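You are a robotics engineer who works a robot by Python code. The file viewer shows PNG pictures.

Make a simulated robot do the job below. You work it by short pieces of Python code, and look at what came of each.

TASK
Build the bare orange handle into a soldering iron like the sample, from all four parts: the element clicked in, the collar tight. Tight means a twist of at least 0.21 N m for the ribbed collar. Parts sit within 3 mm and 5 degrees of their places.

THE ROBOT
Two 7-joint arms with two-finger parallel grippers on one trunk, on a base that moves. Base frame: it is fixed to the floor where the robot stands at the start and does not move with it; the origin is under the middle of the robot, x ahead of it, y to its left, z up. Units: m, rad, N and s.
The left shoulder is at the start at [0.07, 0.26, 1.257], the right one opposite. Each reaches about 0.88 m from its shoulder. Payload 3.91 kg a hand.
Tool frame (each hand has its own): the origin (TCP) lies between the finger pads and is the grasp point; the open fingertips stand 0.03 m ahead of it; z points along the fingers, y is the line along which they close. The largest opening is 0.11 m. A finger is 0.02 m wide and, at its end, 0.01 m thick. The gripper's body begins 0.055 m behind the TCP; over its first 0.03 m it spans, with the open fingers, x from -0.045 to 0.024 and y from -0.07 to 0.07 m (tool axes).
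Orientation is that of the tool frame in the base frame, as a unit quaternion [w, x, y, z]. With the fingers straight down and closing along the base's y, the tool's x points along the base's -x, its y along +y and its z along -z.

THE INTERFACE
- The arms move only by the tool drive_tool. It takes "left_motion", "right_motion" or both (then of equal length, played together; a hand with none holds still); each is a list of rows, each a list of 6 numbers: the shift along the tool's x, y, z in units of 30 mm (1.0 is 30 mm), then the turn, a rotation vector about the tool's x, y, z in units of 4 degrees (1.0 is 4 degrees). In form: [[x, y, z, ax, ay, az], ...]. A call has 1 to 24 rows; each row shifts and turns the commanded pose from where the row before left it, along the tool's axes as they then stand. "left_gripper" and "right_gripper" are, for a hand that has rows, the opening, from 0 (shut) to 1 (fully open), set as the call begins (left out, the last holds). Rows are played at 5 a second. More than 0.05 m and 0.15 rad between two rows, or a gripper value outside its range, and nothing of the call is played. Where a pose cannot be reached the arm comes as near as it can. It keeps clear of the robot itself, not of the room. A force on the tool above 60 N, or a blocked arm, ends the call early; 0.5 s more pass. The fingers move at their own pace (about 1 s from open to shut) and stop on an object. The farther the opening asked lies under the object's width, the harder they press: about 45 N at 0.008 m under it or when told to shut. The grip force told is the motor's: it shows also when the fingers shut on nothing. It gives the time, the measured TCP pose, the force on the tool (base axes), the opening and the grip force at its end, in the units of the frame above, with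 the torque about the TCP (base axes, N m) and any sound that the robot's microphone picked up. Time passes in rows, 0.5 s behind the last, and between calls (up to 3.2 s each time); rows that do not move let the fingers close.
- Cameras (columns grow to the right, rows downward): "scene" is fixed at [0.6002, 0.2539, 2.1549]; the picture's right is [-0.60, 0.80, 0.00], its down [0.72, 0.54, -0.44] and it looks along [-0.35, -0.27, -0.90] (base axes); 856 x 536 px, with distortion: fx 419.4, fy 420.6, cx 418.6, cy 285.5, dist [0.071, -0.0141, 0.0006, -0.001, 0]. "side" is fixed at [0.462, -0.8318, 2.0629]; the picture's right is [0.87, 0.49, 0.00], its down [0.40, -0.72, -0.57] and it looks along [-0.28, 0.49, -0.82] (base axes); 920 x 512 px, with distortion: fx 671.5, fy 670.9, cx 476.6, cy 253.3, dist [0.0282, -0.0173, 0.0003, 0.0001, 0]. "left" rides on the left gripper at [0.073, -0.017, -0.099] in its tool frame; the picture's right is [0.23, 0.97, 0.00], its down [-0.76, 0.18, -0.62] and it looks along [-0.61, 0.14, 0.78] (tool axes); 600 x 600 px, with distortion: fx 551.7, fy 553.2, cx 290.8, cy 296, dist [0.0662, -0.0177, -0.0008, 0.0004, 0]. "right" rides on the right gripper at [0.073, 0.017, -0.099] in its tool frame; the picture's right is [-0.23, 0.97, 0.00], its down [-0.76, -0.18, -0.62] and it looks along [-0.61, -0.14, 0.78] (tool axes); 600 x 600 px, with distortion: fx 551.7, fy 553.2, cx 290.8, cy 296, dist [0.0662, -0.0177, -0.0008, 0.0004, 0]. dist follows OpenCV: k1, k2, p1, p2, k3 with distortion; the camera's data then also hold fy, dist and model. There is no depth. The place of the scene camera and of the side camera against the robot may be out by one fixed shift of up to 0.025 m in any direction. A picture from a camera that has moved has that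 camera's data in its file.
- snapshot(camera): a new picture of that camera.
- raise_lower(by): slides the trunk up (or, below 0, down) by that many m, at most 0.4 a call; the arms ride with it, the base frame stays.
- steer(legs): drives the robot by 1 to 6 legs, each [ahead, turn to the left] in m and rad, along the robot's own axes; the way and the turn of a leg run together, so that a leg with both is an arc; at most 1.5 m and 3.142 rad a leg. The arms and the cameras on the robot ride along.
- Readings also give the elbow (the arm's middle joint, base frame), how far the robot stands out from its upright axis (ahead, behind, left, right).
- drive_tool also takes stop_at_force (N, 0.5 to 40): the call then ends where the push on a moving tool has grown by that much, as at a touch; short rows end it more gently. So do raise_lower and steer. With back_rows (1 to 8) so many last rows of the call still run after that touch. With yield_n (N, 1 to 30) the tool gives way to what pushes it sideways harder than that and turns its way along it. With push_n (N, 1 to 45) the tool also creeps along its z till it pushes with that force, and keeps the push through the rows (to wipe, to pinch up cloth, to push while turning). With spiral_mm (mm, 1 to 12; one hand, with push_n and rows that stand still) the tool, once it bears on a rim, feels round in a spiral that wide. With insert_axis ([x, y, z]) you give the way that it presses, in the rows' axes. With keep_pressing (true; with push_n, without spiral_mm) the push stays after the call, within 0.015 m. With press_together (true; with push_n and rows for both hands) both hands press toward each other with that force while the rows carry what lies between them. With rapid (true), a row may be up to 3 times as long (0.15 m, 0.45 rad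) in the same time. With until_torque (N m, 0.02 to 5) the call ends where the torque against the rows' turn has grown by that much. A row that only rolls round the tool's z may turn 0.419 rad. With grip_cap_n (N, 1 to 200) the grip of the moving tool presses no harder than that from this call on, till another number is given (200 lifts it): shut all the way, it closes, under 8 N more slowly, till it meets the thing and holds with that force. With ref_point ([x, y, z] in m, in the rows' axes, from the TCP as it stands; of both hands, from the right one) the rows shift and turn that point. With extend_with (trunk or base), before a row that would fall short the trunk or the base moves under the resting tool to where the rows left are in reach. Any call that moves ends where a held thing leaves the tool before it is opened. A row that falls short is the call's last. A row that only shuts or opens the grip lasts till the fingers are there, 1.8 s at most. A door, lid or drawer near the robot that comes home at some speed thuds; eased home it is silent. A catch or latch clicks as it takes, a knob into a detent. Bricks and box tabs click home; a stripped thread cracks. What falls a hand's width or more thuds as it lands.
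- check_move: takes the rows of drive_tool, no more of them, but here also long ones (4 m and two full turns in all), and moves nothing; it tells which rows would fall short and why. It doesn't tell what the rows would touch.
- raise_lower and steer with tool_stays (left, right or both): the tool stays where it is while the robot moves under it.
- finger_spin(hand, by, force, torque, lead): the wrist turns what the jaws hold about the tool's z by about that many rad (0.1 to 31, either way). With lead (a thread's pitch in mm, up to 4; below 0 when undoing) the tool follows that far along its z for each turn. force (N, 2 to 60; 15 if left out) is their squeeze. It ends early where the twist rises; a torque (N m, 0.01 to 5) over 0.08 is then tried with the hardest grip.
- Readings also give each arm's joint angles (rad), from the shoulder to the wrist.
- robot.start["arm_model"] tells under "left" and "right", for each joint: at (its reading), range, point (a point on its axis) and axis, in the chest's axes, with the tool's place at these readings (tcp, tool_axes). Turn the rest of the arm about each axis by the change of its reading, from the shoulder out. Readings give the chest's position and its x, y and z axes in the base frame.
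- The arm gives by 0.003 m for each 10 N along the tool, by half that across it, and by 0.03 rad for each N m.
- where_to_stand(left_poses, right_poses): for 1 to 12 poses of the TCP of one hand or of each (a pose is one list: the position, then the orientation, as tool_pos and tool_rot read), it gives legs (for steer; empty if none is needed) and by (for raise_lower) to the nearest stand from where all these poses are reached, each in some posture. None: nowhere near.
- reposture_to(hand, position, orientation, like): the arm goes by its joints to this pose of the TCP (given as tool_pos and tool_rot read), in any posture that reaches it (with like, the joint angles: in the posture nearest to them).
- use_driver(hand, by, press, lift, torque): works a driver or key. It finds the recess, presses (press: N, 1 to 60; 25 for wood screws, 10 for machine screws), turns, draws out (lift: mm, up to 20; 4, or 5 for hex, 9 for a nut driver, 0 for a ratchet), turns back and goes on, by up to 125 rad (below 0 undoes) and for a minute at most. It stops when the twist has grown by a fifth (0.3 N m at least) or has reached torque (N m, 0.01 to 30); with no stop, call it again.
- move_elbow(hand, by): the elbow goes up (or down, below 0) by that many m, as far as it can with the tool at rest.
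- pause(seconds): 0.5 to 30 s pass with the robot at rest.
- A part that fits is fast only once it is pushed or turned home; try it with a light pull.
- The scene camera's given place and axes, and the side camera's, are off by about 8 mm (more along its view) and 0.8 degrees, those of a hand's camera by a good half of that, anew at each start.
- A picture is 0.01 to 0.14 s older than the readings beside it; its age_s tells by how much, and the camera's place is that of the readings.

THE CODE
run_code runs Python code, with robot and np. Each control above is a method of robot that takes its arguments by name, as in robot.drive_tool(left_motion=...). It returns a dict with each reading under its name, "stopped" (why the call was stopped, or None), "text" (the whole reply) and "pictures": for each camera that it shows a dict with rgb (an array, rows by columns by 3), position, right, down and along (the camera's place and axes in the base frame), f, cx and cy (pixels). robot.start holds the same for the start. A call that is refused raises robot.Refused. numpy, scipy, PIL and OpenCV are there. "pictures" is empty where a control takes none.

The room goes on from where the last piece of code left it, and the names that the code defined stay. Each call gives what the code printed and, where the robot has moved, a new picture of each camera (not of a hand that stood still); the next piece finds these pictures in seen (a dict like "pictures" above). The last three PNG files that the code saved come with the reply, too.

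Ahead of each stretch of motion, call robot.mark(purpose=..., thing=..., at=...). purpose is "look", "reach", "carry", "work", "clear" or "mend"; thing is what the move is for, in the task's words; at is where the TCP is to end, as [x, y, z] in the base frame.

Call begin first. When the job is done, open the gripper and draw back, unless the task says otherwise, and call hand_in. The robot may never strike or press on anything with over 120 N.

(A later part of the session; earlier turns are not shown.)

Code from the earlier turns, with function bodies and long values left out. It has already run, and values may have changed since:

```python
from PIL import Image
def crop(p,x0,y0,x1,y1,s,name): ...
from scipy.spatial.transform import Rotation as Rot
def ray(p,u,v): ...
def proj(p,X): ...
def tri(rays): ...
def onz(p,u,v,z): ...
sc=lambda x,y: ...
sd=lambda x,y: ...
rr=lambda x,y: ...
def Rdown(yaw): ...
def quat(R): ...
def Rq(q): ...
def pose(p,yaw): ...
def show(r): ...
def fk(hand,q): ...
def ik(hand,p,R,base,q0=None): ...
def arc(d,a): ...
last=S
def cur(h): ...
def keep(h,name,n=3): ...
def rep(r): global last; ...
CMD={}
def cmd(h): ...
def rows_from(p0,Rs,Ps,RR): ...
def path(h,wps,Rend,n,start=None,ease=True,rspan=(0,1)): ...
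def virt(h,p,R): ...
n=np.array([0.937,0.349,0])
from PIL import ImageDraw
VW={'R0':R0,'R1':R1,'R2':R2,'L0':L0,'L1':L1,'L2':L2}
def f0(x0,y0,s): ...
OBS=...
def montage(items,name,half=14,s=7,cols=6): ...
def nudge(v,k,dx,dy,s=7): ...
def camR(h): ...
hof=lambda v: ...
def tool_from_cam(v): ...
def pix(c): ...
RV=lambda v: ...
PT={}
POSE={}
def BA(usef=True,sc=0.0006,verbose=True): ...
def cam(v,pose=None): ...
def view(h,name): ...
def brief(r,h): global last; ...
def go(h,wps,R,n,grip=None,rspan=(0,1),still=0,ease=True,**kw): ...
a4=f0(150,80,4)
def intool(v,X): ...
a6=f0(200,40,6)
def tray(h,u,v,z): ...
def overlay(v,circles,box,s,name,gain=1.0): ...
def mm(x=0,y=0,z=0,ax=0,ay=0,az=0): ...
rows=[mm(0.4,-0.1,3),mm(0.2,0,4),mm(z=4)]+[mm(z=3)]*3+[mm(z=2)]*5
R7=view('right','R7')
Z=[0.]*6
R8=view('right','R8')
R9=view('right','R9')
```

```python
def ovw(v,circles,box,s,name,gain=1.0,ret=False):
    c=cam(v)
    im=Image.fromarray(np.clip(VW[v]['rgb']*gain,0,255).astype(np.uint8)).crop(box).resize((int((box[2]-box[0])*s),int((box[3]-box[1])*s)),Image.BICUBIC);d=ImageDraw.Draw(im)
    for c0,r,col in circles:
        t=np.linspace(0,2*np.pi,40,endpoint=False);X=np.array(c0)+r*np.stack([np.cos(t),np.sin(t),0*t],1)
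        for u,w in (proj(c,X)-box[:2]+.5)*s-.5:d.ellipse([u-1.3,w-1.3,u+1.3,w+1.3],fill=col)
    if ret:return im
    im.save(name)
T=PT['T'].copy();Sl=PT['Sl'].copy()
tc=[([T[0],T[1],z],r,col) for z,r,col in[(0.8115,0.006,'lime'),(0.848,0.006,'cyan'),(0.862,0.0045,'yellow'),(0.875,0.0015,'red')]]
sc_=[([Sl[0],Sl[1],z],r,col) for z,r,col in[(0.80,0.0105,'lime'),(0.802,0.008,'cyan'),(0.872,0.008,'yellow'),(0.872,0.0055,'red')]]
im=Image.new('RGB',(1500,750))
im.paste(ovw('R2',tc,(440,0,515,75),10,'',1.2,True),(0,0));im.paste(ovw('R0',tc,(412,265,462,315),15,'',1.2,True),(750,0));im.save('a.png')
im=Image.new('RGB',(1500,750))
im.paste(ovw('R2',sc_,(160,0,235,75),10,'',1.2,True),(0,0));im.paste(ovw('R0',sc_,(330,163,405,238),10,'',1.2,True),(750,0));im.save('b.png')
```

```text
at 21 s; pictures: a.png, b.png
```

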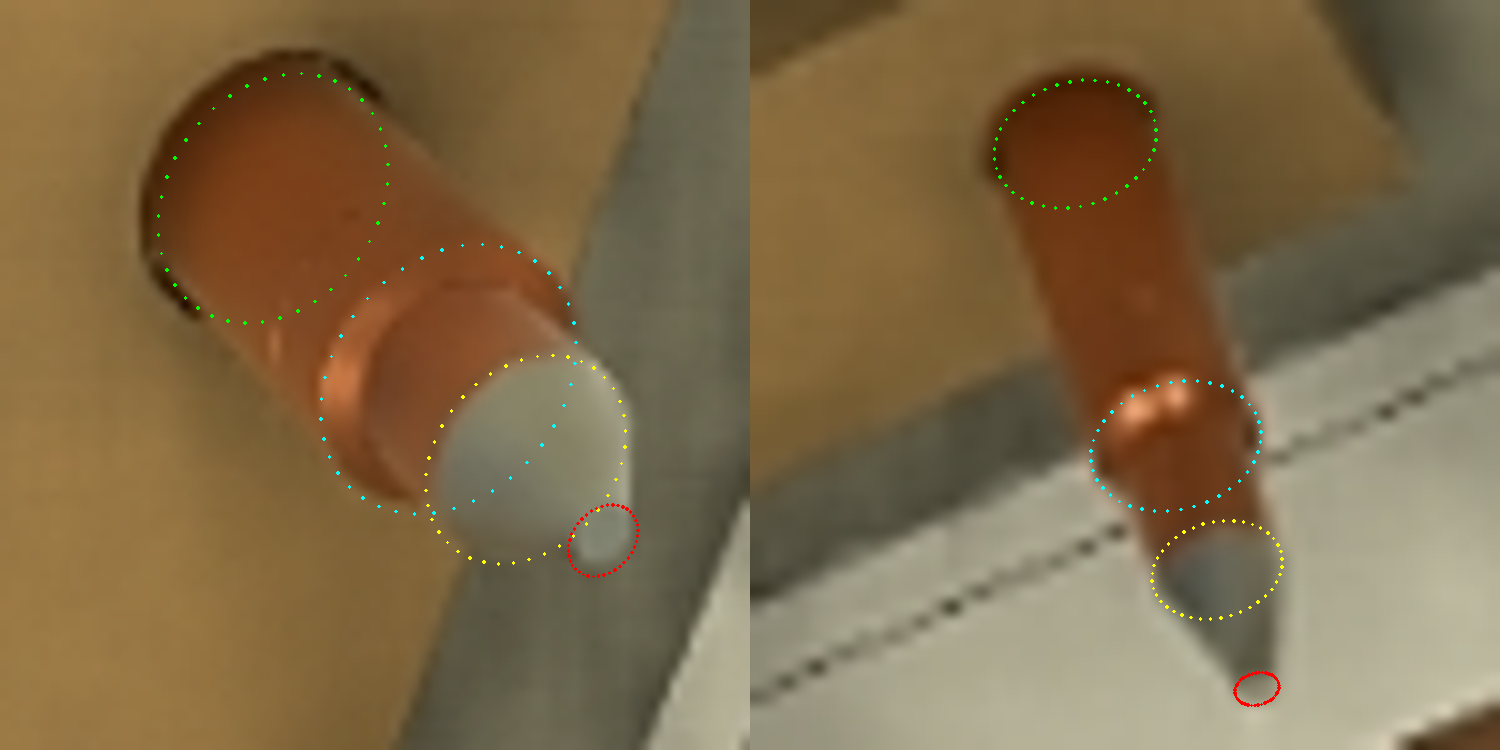

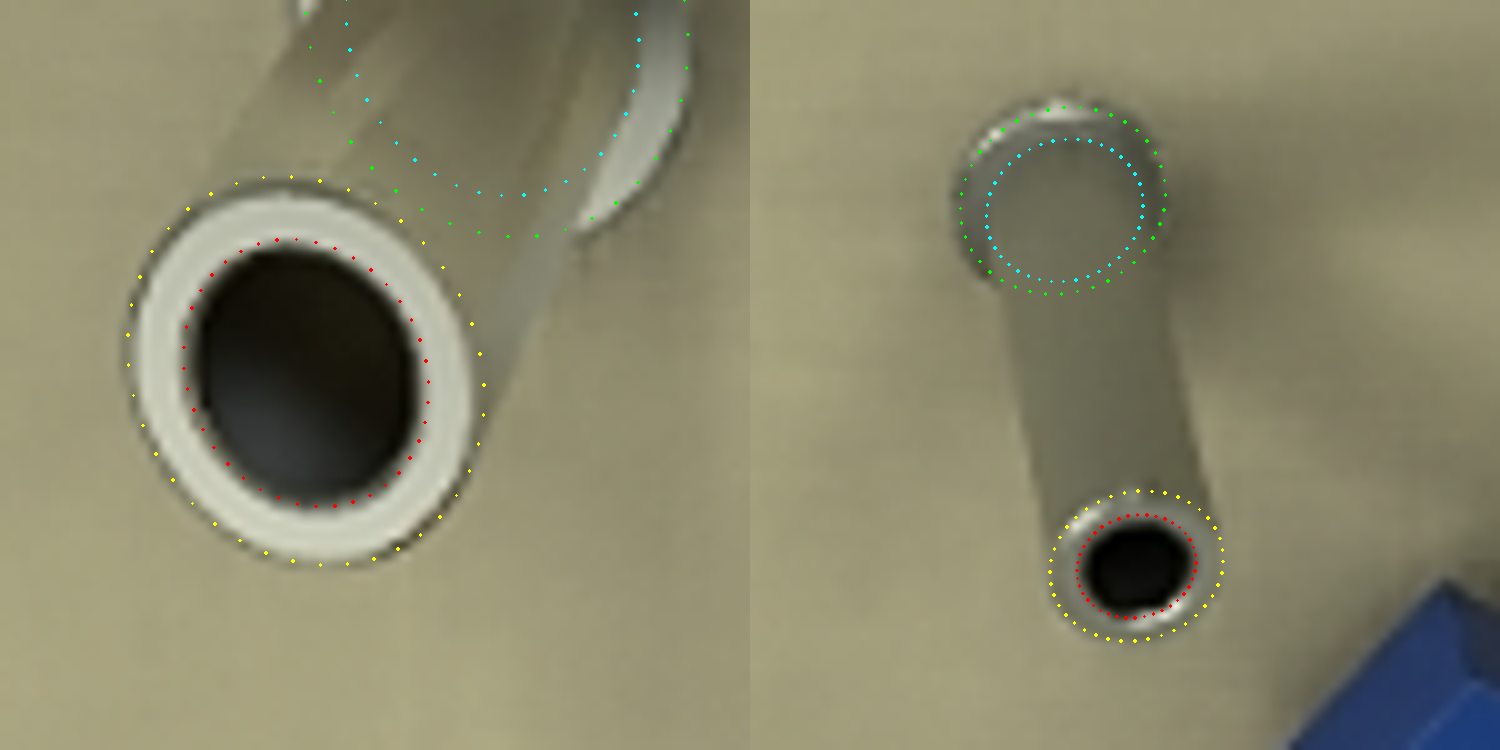

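```python
bc=tri([ray(cam('R2'),473,156),ray(cam('R3'),386,86)]);print('board corner',bc,bc[0]@n)
robot.mark(purpose='clear',thing='element',at=[0.6635,-0.224,1.007])
brief(robot.drive_tool(right_motion=[Z],right_gripper=0.29),'right')
R11=view('right','R11')
assert last['right_finger_gap']>0.028
p=POSE['R11'][0]
tgt=[float(T[0]),float(T[1]),0.855]
w=[p+[-0.002,0.05,0.005],[T[0],T[1],0.99],[T[0],T[1],0.93],tgt]
rows=path('right',w,Rdown(-85),14,start=POSE['R11']);print(path.P)
ck=robot.check_move(right_motion=rows)['text'];print(ck)
if 'every row' in ck and bc[0]@n>0.632:
    robot.mark(purpose='reach',thing='tip',at=tgt)
    go('right',w,Rdown(-85),14)
    R12=view('right','R12')
    c=cam('R12')
    for k in ('T','k1','k2','k3','Eb','r1','r2','r3','r4','Sl'):print(k,proj(c,PT[k]).round(1))
    ovw('R12',tc,(150,100,450,400),4,'a.png',1.2)
crop(R11,150,80,450,380,4,'b.png')
```

```text
board corner (array([ 0.7317, -0.1376,  0.8072]), [0.0001, 0.0001]) 0.6375991659835868
time_s: 22.9
right_tool_pos: [0.6638, -0.2231, 1.0053]
right_tool_rot: [0.0, 0.675, 0.738, -0.002]
right_force: [-0.3, 1.6, -0.5]
right_mean force: [-0.22, -0.48, 0.13]
right_torque: [-0.04, 0.0, 0.03]
right_finger_gap: 0.0316
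right_grip_force: 0.1
right_joint angles: [1.854, 0.093, -2.0, 1.588, -1.166, 0.274, -2.012]
right_elbow: [0.5193, -0.3976, 1.3506]
right joints allow a turn about the tool's z of: [5.061, -1.047]
chest position: [0.1703, -0.0228, 1.256]
R11 pose [ 0.6641 -0.2236  1.0054] | cam-cmd [  0.4   0.8 -28.5] tool-cmd [ -0.1   1.5 -28.7] rot mrad [-1.7 -0.1  0.4] [-2.9  2.7  1.8]
[[ 0.664  -0.2196  1.0058]
 [ 0.6635 -0.2086  1.0069]
 [ 0.6631 -0.1917  1.0081]
 [ 0.6638 -0.1699  1.0075]
 [ 0.6659 -0.145   1.0039]
 [ 0.6692 -0.1181  0.9982]
 [ 0.6724 -0.0922  0.9863]
 [ 0.6741 -0.0789  0.9618]
 [ 0.6741 -0.0789  0.9341]
 [ 0.6741 -0.0789  0.9088]
 [ 0.6741 -0.0789  0.887 ]
 [ 0.6741 -0.0789  0.87  ]
 [ 0.6741 -0.0789  0.859 ]
 [ 0.6741 -0.0789  0.855 ]]
every row is in reach
time_s: 26.0
right_tool_pos: [0.674, -0.0806, 0.8572]
right_tool_rot: [0.0, 0.674, 0.738, 0.002]
right_force: [-0.3, -0.4, 0.1]
right_torque: [-0.01, 0.01, 0.0]
right_finger_gap: 0.0316
right_grip_force: 0.1
right_joint angles: [1.522, -0.307, -2.093, 1.121, -1.086, 0.168, -2.019]
right_elbow: [0.5434, -0.2506, 1.2231]
right joints allow a turn about the tool's z of: [5.236, -1.222]
chest position: [0.1697, -0.0231, 1.2577]
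R12 pose [ 0.6735 -0.0802  0.8585] | cam-cmd [-0.9 -1.   4.4] tool-cmd [-0.1 -1.7  2.2] rot mrad [ 2.7 -2.6  1.4] [ 3.  -2.7  3.3]
T [300.7 320.8]
k1 [352.2 365.2]
k2 [204.4 151.8]
k3 [317.9  93.6]
Eb [374.9 316.6]
r1 [183.3 324.2]
r2 [103.2 278.4]
r3 [ 71.7 318. ]
r4 [151.  358.3]
Sl [-97.6 520. ]
at 26 s; pictures: scene, right, side, a.png, b.png
```

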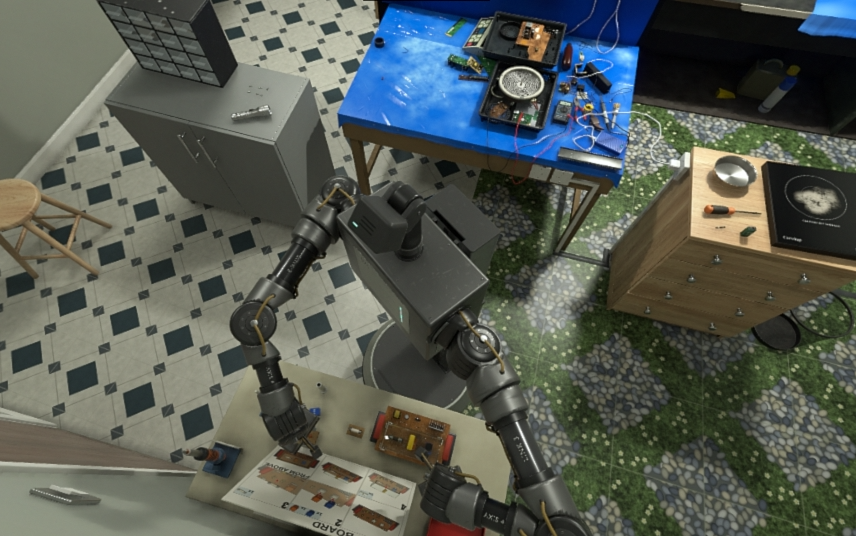

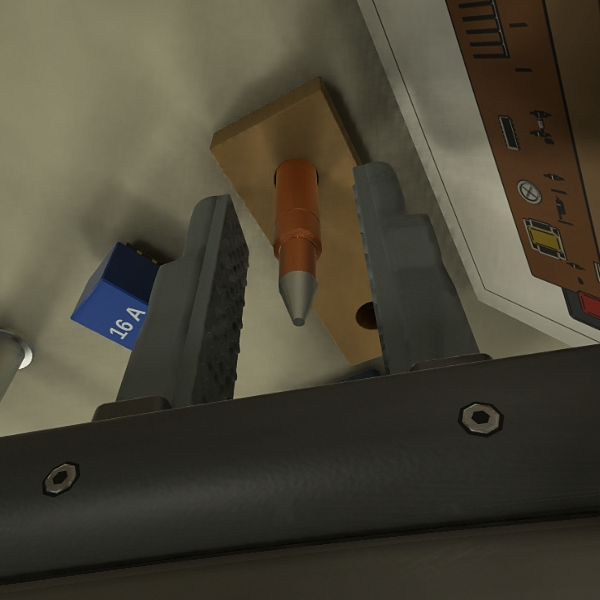

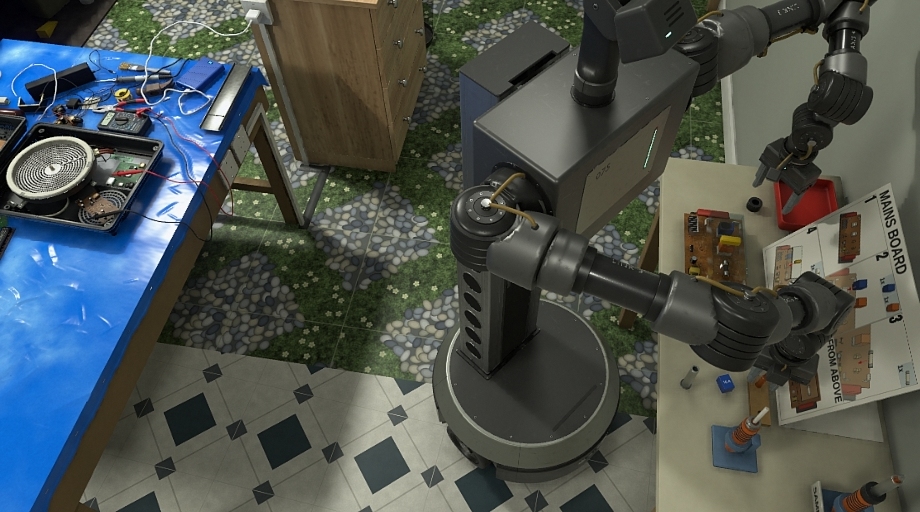

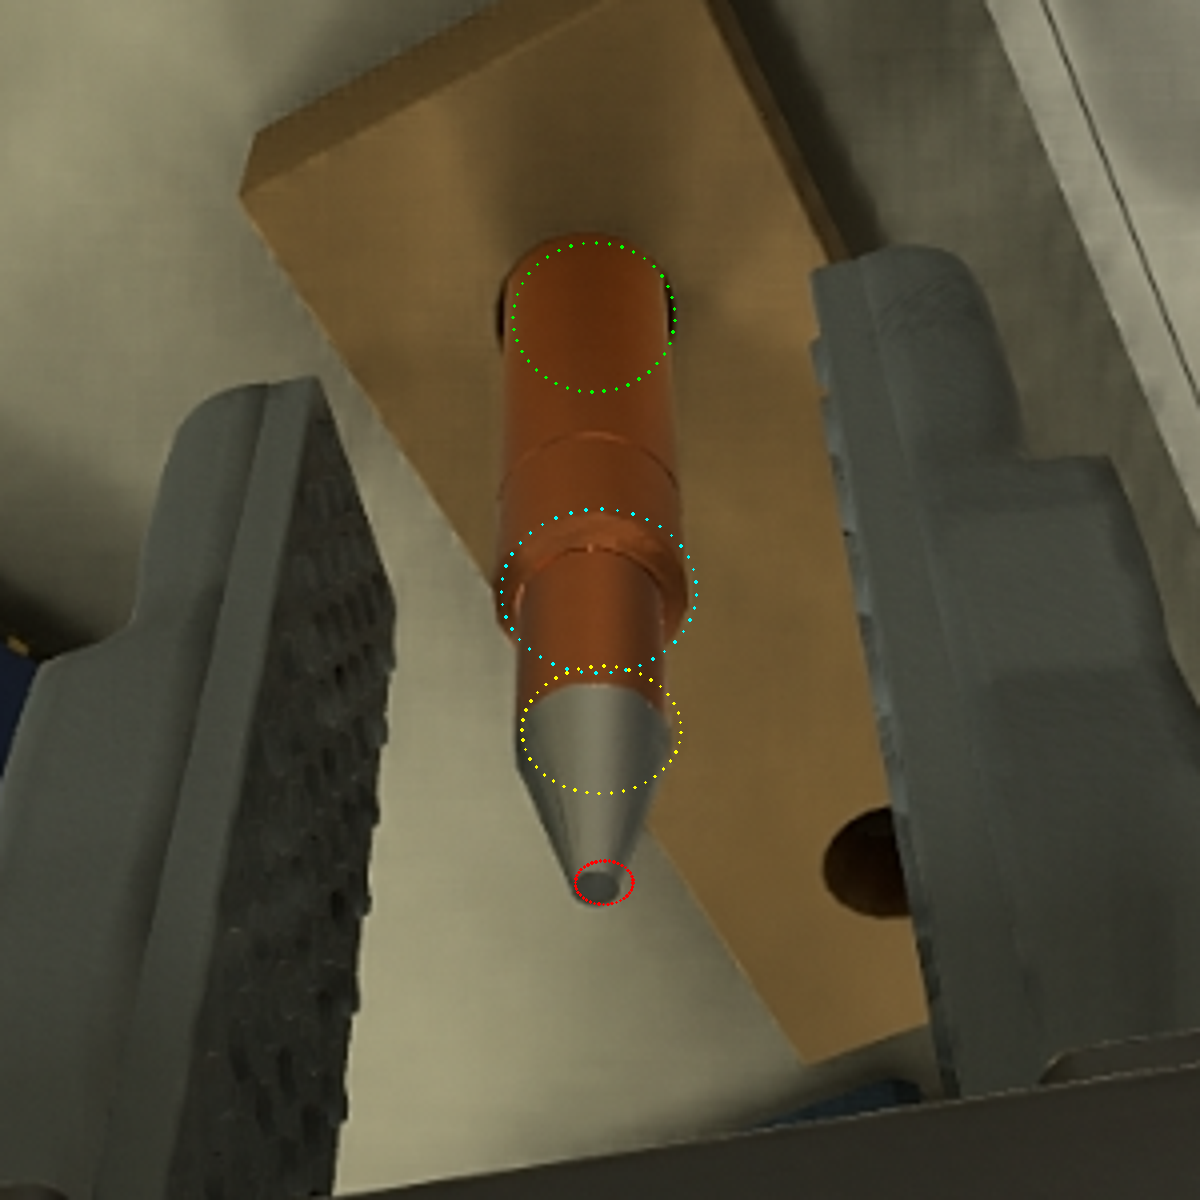

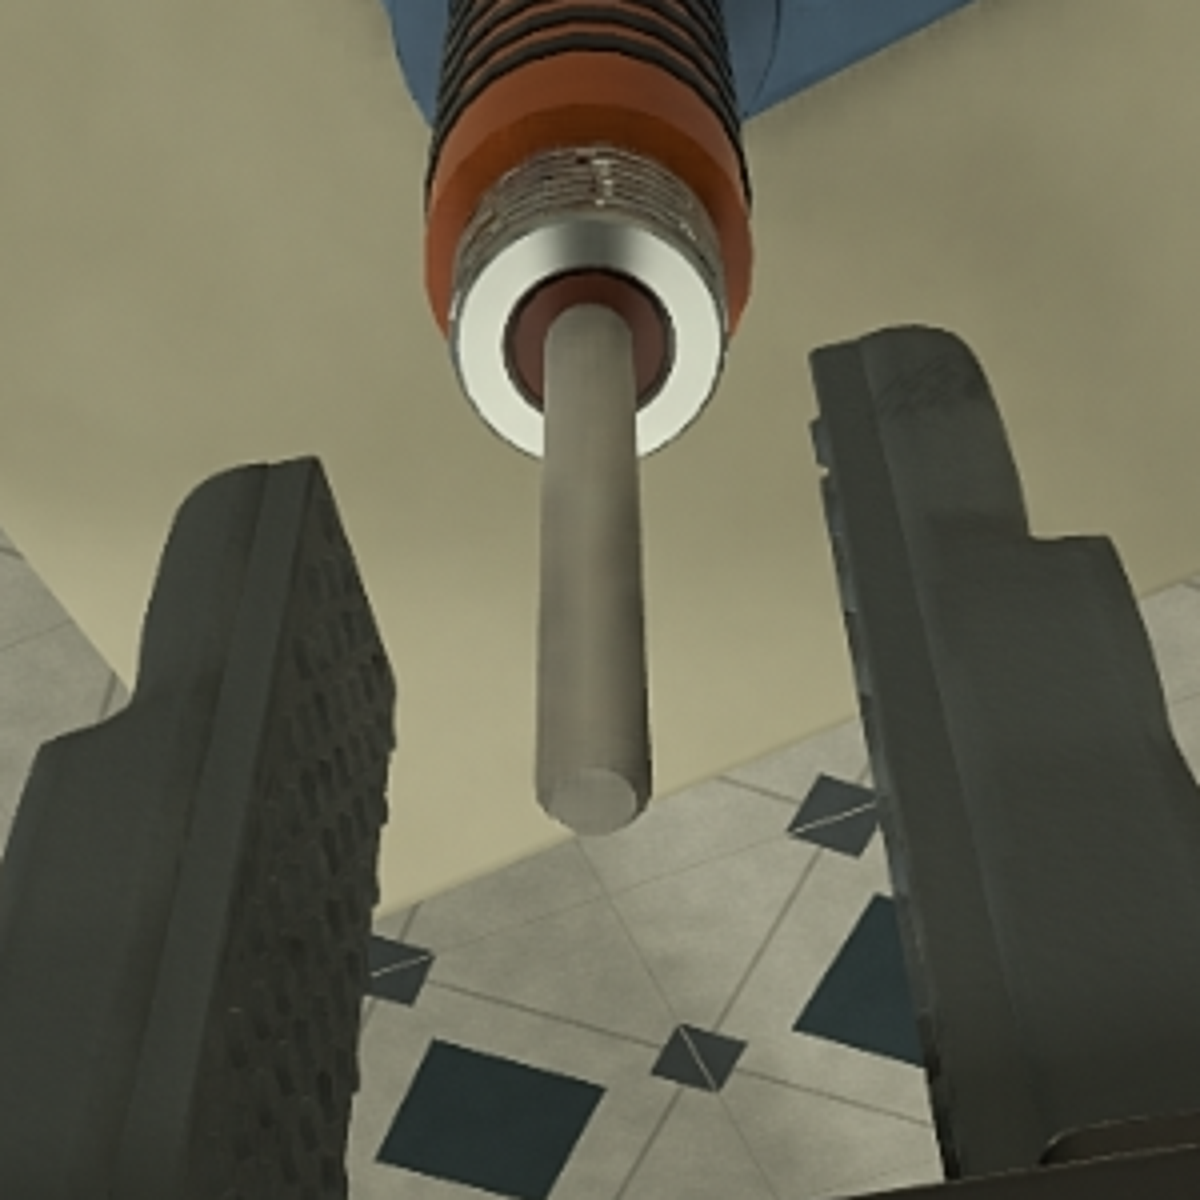

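```python
a12=f0(150,100,4)
OBS['R12']={'T':a12(597,887),'k1':a12(807,1065),'k2':a12(239,196),'r2':(102,278.5),'r3':(70,318.5)}
OBS['R11']={'H':a4(590,344)}
BA(True,sc=0.0006,verbose=False)
tt=intool('R12',PT['T']);print('tip in tool',tt,POSE['R12'][0],PT['T'],PT['H'],POSE['R11'][0])
assert abs(tt[1])<0.0012
robot.mark(purpose='reach',thing='tip',at=[0.674,-0.080,0.858])
brief(robot.drive_tool(right_motion=[Z]*2,right_gripper=0,grip_cap_n=30),'right')
R13=view('right','R13')
crop(R13,150,100,450,400,4,'a.png')
montage([(v,k,uv) for v in('R11','R12') for k,uv in OBS[v].items()],'b.png')
```

```text
tip in tool [ 0.0013  0.0005 -0.0168] [ 0.6737 -0.0802  0.8583] [ 0.674  -0.0789  0.8751] [ 0.6637 -0.2257  0.9438] [ 0.6639 -0.224   1.0056]
time_s: 27.6
right_tool_pos: [0.6741, -0.0803, 0.8576]
right_tool_rot: [0.0, 0.674, 0.738, 0.001]
right_force: [-0.7, -0.2, 0.8]
right_mean force: [-0.05, 0.16, 0.36]
right_torque: [-0.01, 0.01, -0.01]
right_finger_gap: 0.0112
right_grip_force: 27.5
right_joint angles: [1.524, -0.309, -2.093, 1.119, -1.087, 0.171, -2.019]
right_elbow: [0.5434, -0.2506, 1.2231]
right joints allow a turn about the tool's z of: [5.236, -1.222]
chest position: [0.1696, -0.023, 1.2577]
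R13 pose [ 0.6736 -0.0798  0.8589] | cam-cmd [-0.9 -0.7  4.7] tool-cmd [-0.  -1.4  2.6] rot mrad [ 1.8 -1.9  1.1] [ 1.5 -1.4  3.3]
at 28 s; pictures: scene, right, side, a.png, b.png
```

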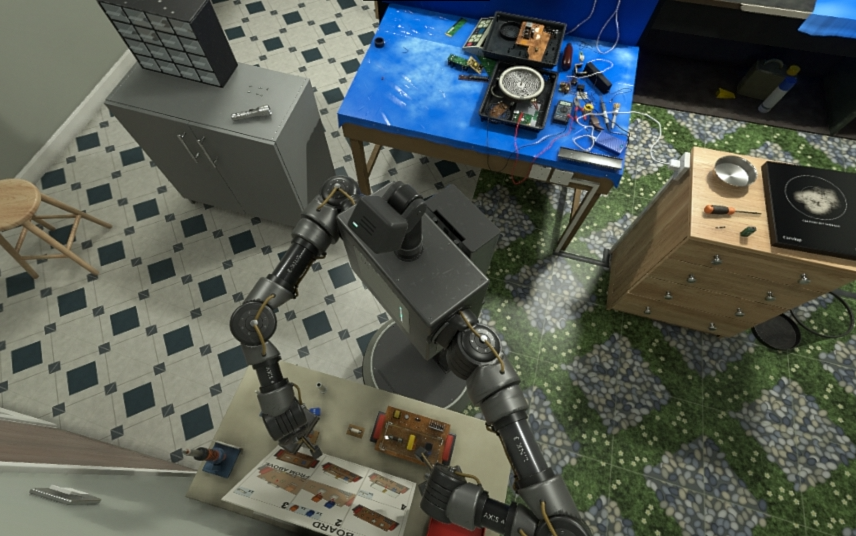

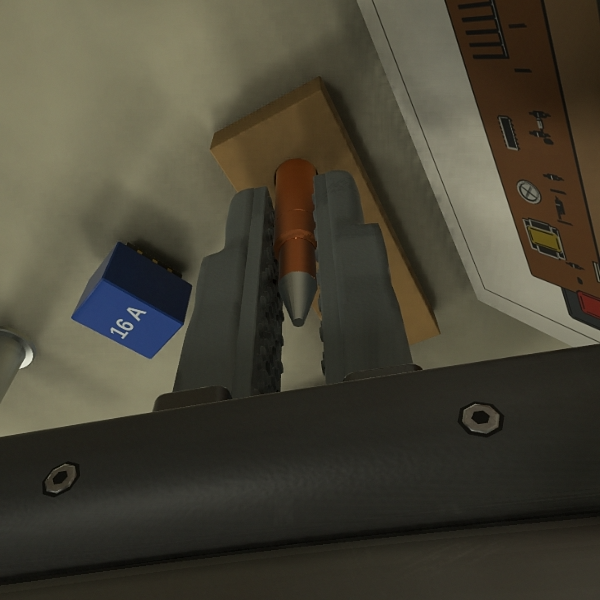

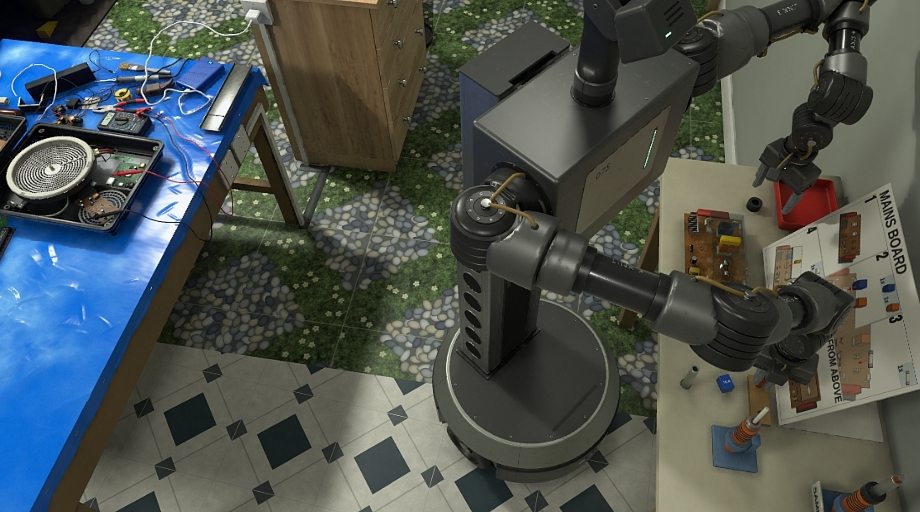

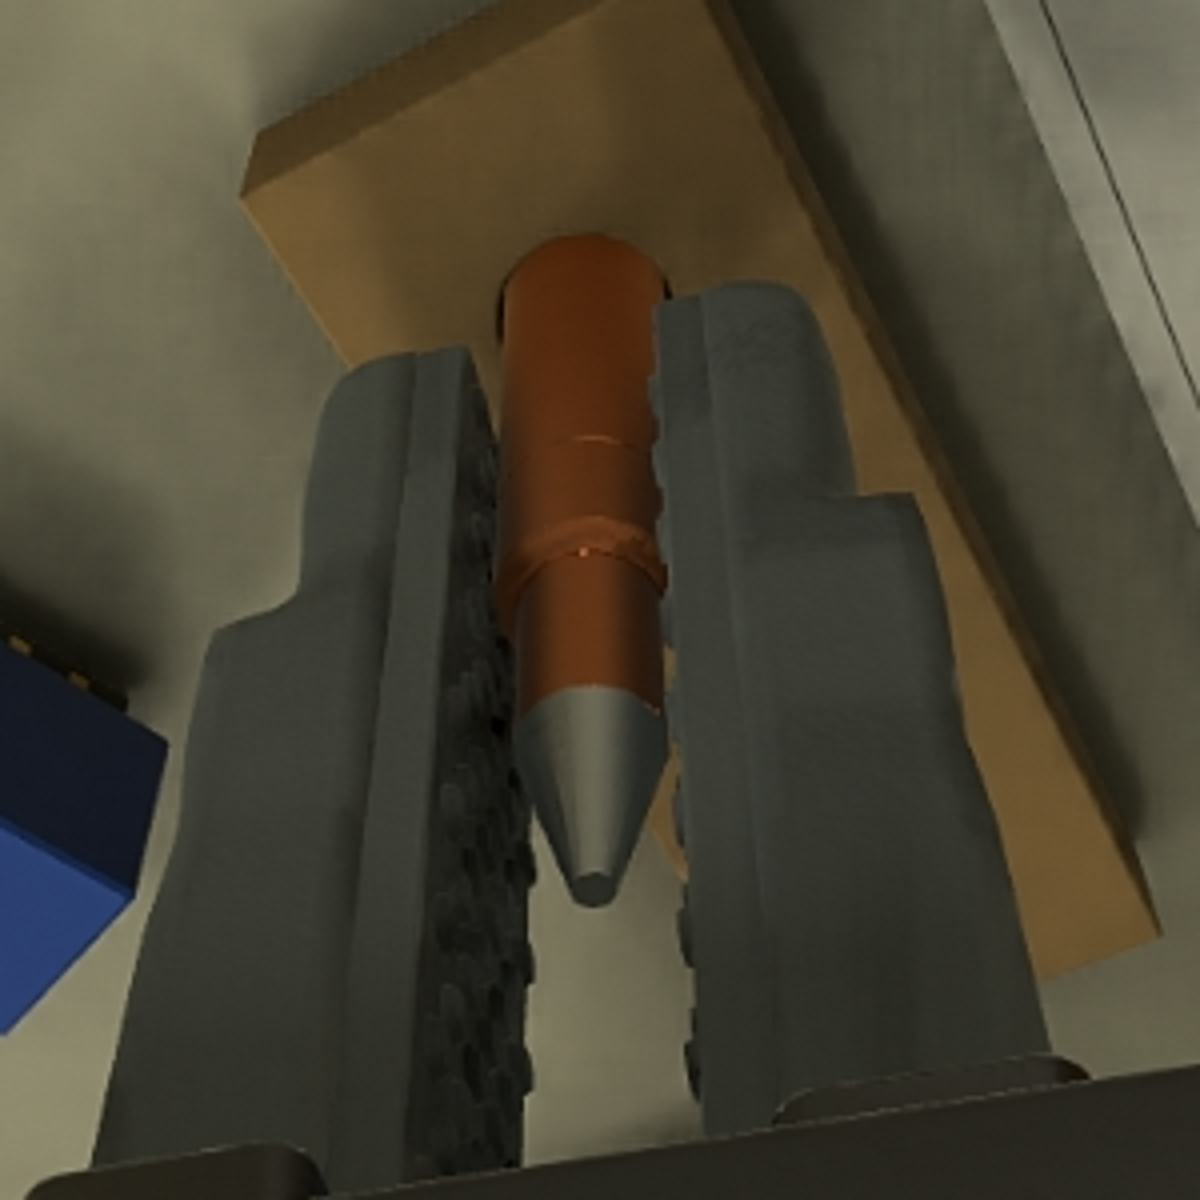

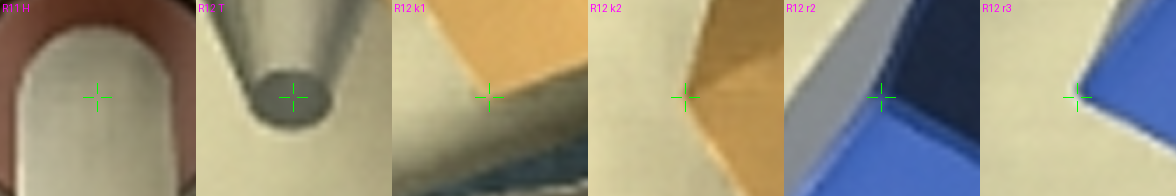

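```python
Hh=PT['H'].copy();p=POSE['R12'][0];POSE['R13']=(p+[0,0.0001,0.0001],POSE['R13'][1])
tgt=[float(Hh[0]+0.0001),float(Hh[1]-0.0013),1.080]
w=[[p[0],p[1],0.98],[p[0]-0.002,p[1]-0.035,1.095],[Hh[0]+0.001,Hh[1]+0.012,1.095],tgt]
rows=path('right',w,Rdown(-85),18,start=POSE['R13']);print(np.c_[np.linalg.norm(path.P[:,:2]-Hh[:2],axis=1),path.P[:,2]-0.059-1.005].T)
ck=robot.check_move(right_motion=rows)['text'];print(ck);assert 'every row' in ck
robot.mark(purpose='carry',thing='tip',at=tgt)
go('right',w,Rdown(-85),18,rspan=(0.2,0.9))
R14=view('right','R14')
c=cam('R14')
for k in ('H','p4','p2','tc'):print(k,proj(c,PT[k]).round(1))
crop(R14,200,40,400,240,6,'a.png')
```

```text
[[ 0.1459  0.1459  0.1459  0.1458  0.1456  0.1446  0.1422  0.1376  0.1308
   0.1213  0.1054  0.083   0.0591  0.0377  0.0199  0.007   0.0008  0.0013]
 [-0.2026 -0.1938 -0.1802 -0.1623 -0.1408 -0.1166 -0.0903 -0.0629 -0.0352
  -0.0084  0.0143  0.0278  0.031   0.0304  0.0287  0.0243  0.0183  0.016 ]]
every row is in reach
time_s: 31.7
right_tool_pos: [0.6641, -0.2265, 1.0807]
right_tool_rot: [0.0, 0.674, 0.738, 0.001]
right_force: [0.6, 0.2, -0.1]
right_torque: [0.03, 0.01, 0.03]
right_finger_gap: 0.0112
right_grip_force: 27.8
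right_joint angles: [2.009, 0.105, -1.981, 1.602, -1.194, 0.422, -2.012]
right_elbow: [0.5025, -0.3967, 1.4069]
right joints allow a turn about the tool's z of: [5.061, -1.047]
chest position: [0.1696, -0.0229, 1.2571]
R14 pose [ 0.6641 -0.2264  1.0812] | cam-cmd [0.2 0.5 1.5] tool-cmd [0.3 0.5 0.7] rot mrad [ 4.  -3.1  0.7] [ 1.5 -1.4  3.3]
H [294.5  81.6]
p4 [390.4  30.8]
p2 [279.4  91.1]
tc [237.1 255.7]
at 32 s; pictures: scene, right, side, a.png
```

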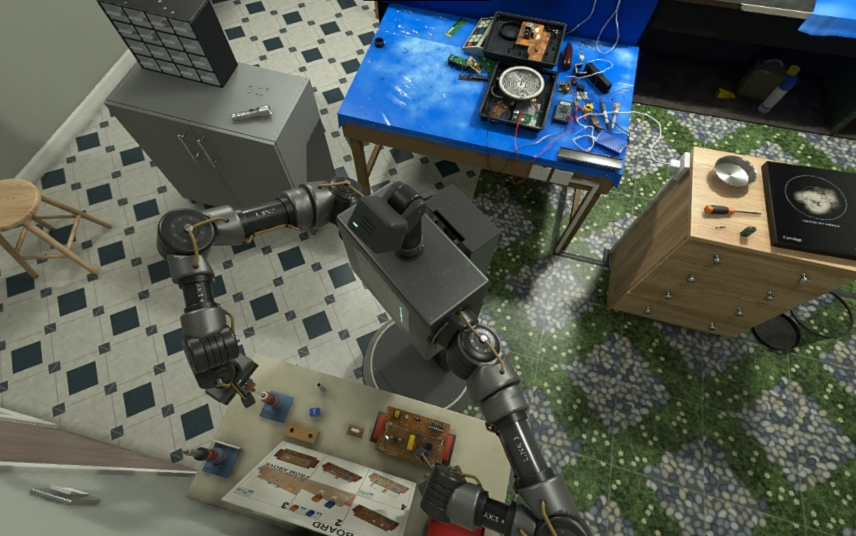

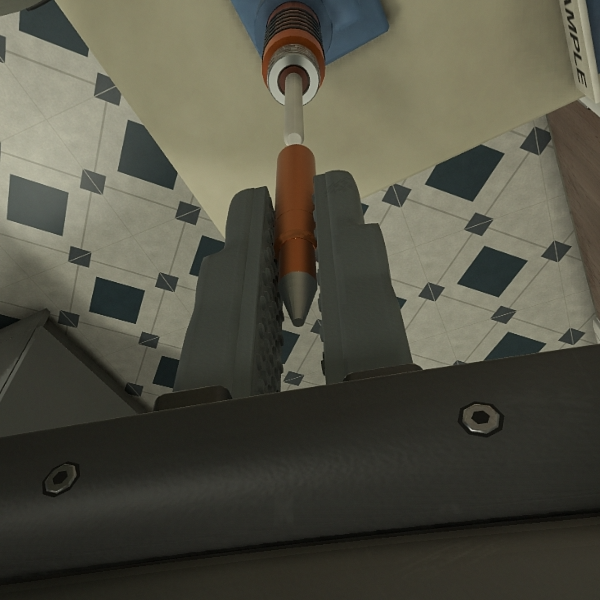

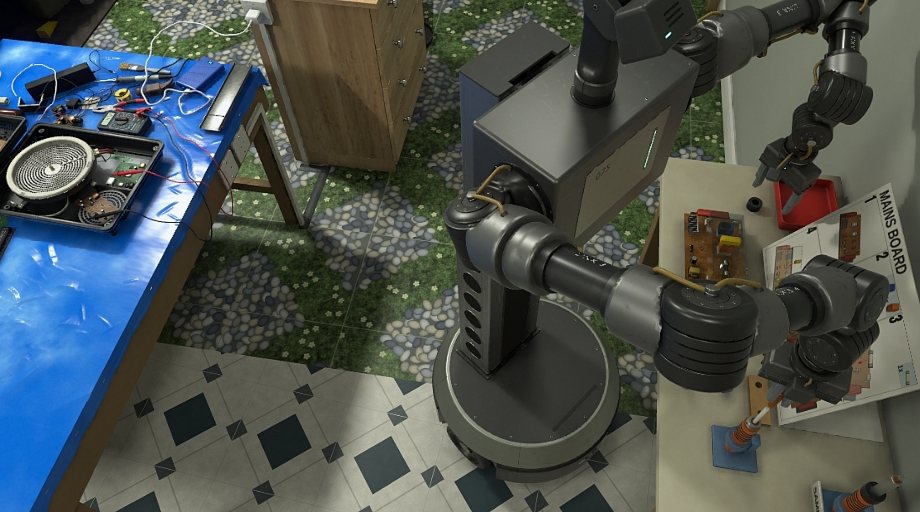

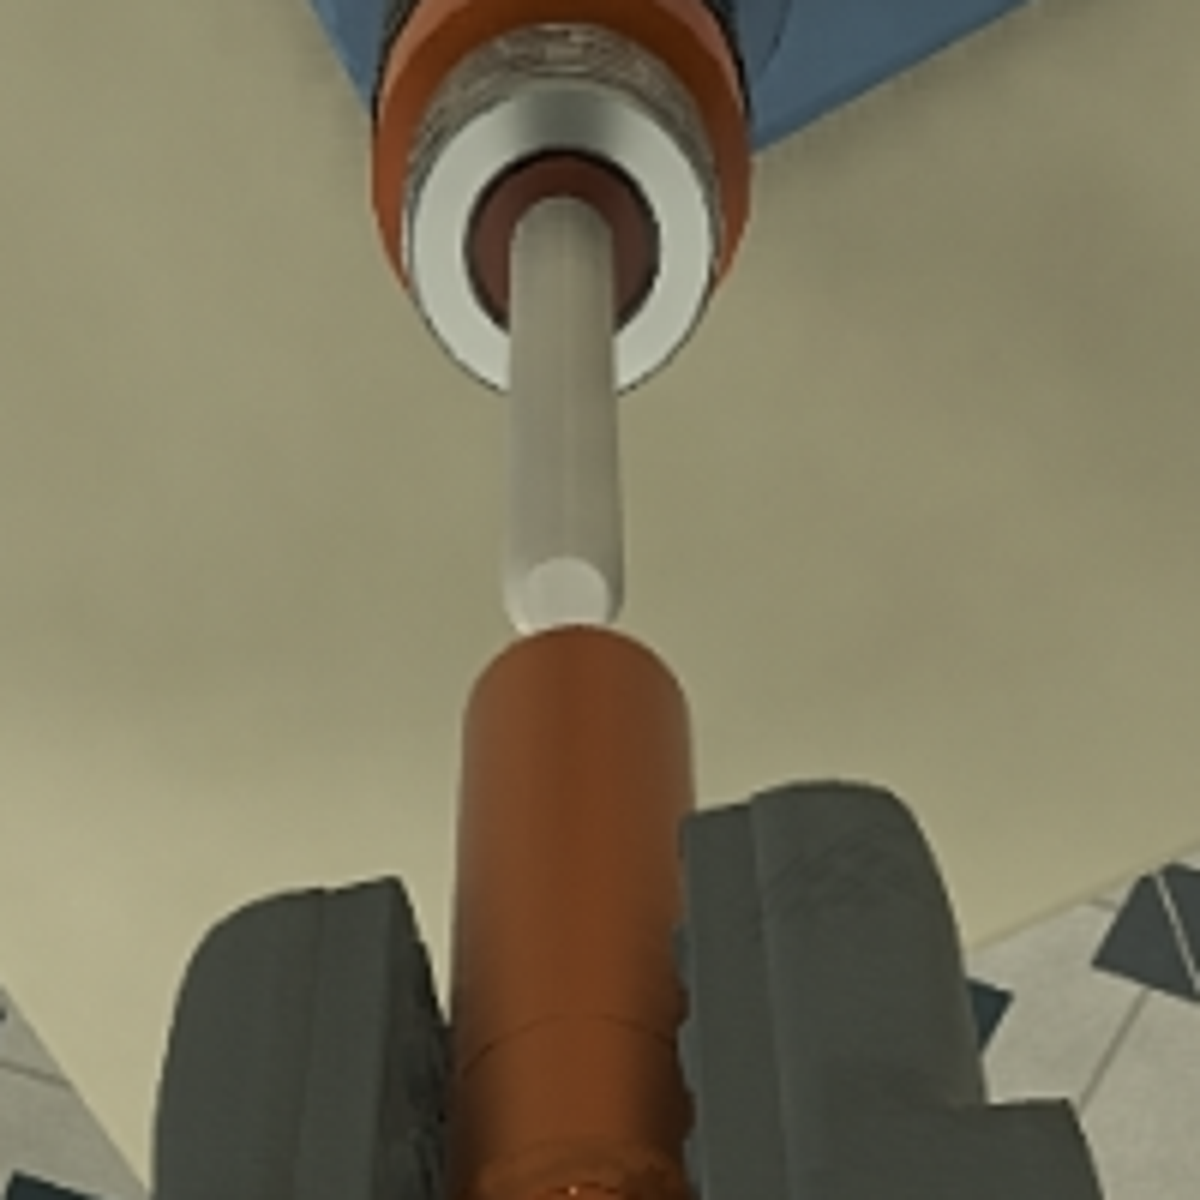

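```python
OBS['R14']={'H':a6(562,246),'ET':a6(565,597),'p4':(390,30)}
OBS['R11']['ET']=a4(593,802)
BA(True,sc=0.0006,verbose=False)
print(PT['H'],PT['ET'],POSE['R14'][0],Rot.from_matrix(POSE['R14'][1]@Rdown(-85).T).as_rotvec()*1e3)
et=intool('R14',PT['ET']);hh=intool('R14',PT['H']);print('ET',et,'H',hh,'ET by H',intool('R14',[*PT['H'][:2],1.0045]))
tb=np.array([0.0012,0.0001,0.0585])
overlay('R14',[(et,0.0025,'lime'),(hh,0.0067,'lime'),(tb,0.006,'yellow'),([0.0012,0.0001,0.0105],0.006,'cyan')],(235,60,355,270),6,'a.png',1.2)
```

```text
[ 0.6636 -0.2255  0.9439] [ 0.6637 -0.2255  1.0043] [ 0.6643 -0.2267  1.0812] [ 2.8449 -2.5916  1.669 ]
ET [ 0.0011 -0.0008  0.077 ] H [ 0.0009 -0.001   0.1373] ET by H [ 0.0011 -0.0008  0.0767]
at 32 s; pictures: a.png
```

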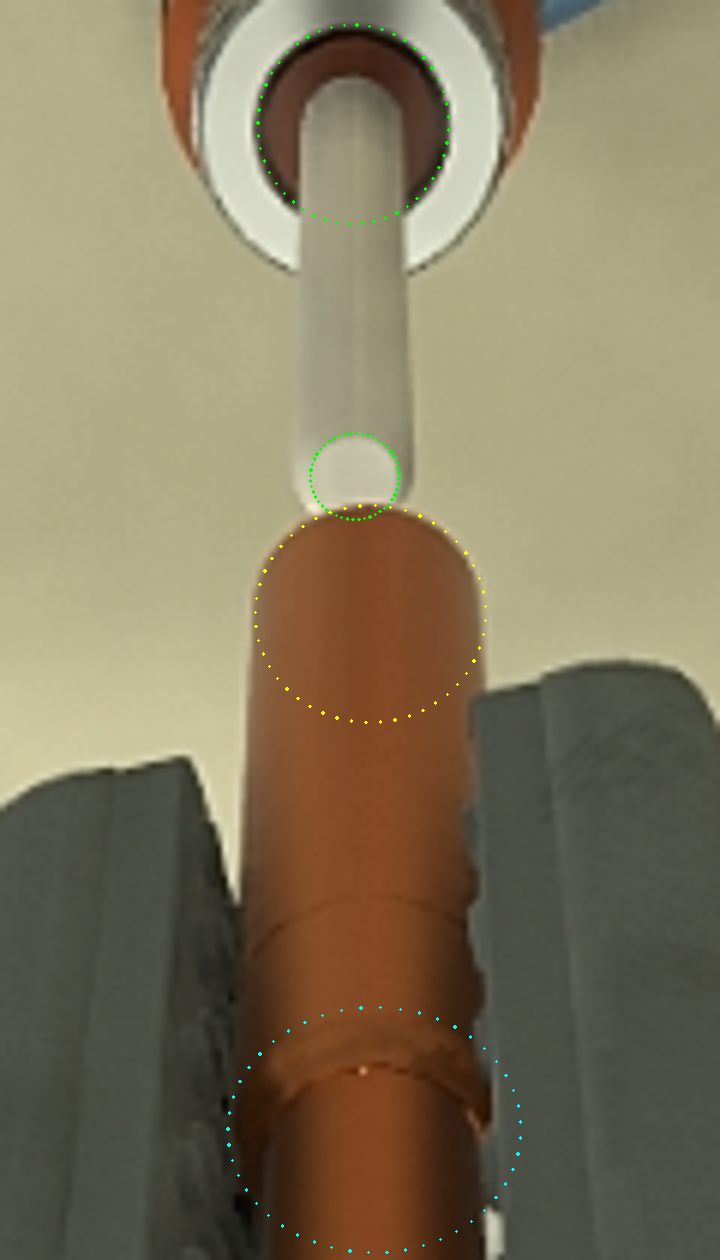

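```python
robot.mark(purpose='carry',thing='tip',at=[0.6637,-0.2267,1.024])
rows=[mm(-0.1,-0.4,4),mm(0,-0.25,5),mm(z=5),mm(z=3),mm(z=3),mm(z=3)]+[mm(z=5)]*5+[mm(z=4)]+[mm(z=2)]*6
CMD['right']=(np.array([0.6637,-0.2267,1.024]),Rdown(-85))
brief(robot.drive_tool(right_motion=rows,stop_at_force=4),'right')
R15=view('right','R15')
crop(R15,200,80,400,340,5,'a.png')
```

```text
time_s: 35.5
right_tool_pos: [0.6637, -0.2261, 1.023]
right_tool_rot: [0.0, 0.674, 0.738, 0.001]
right_force: [0.8, 0.2, 1.4]
right_torque: [-0.02, -0.01, -0.01]
right_finger_gap: 0.0112
right_grip_force: 27.9
right_joint angles: [1.904, 0.099, -2.018, 1.607, -1.145, 0.314, -2.0]
right_elbow: [0.5149, -0.3993, 1.3676]
right joints allow a turn about the tool's z of: [5.061, -1.222]
chest position: [0.1695, -0.0228, 1.2571]
stopped in row 16 (right hand): the force on the tool changed by as much as was asked; the commanded pose now lies on the row's line, as far along as the tool got
R15 pose [ 0.6636 -0.227   1.0231] | cam-cmd [-0.2 -0.9 -0.8] tool-cmd [ 0.   0.6 -1. ] rot mrad [ 1.  -1.6  1.2] [ 1.5 -1.4  3.3]
at 36 s; pictures: scene, right, side, a.png
```

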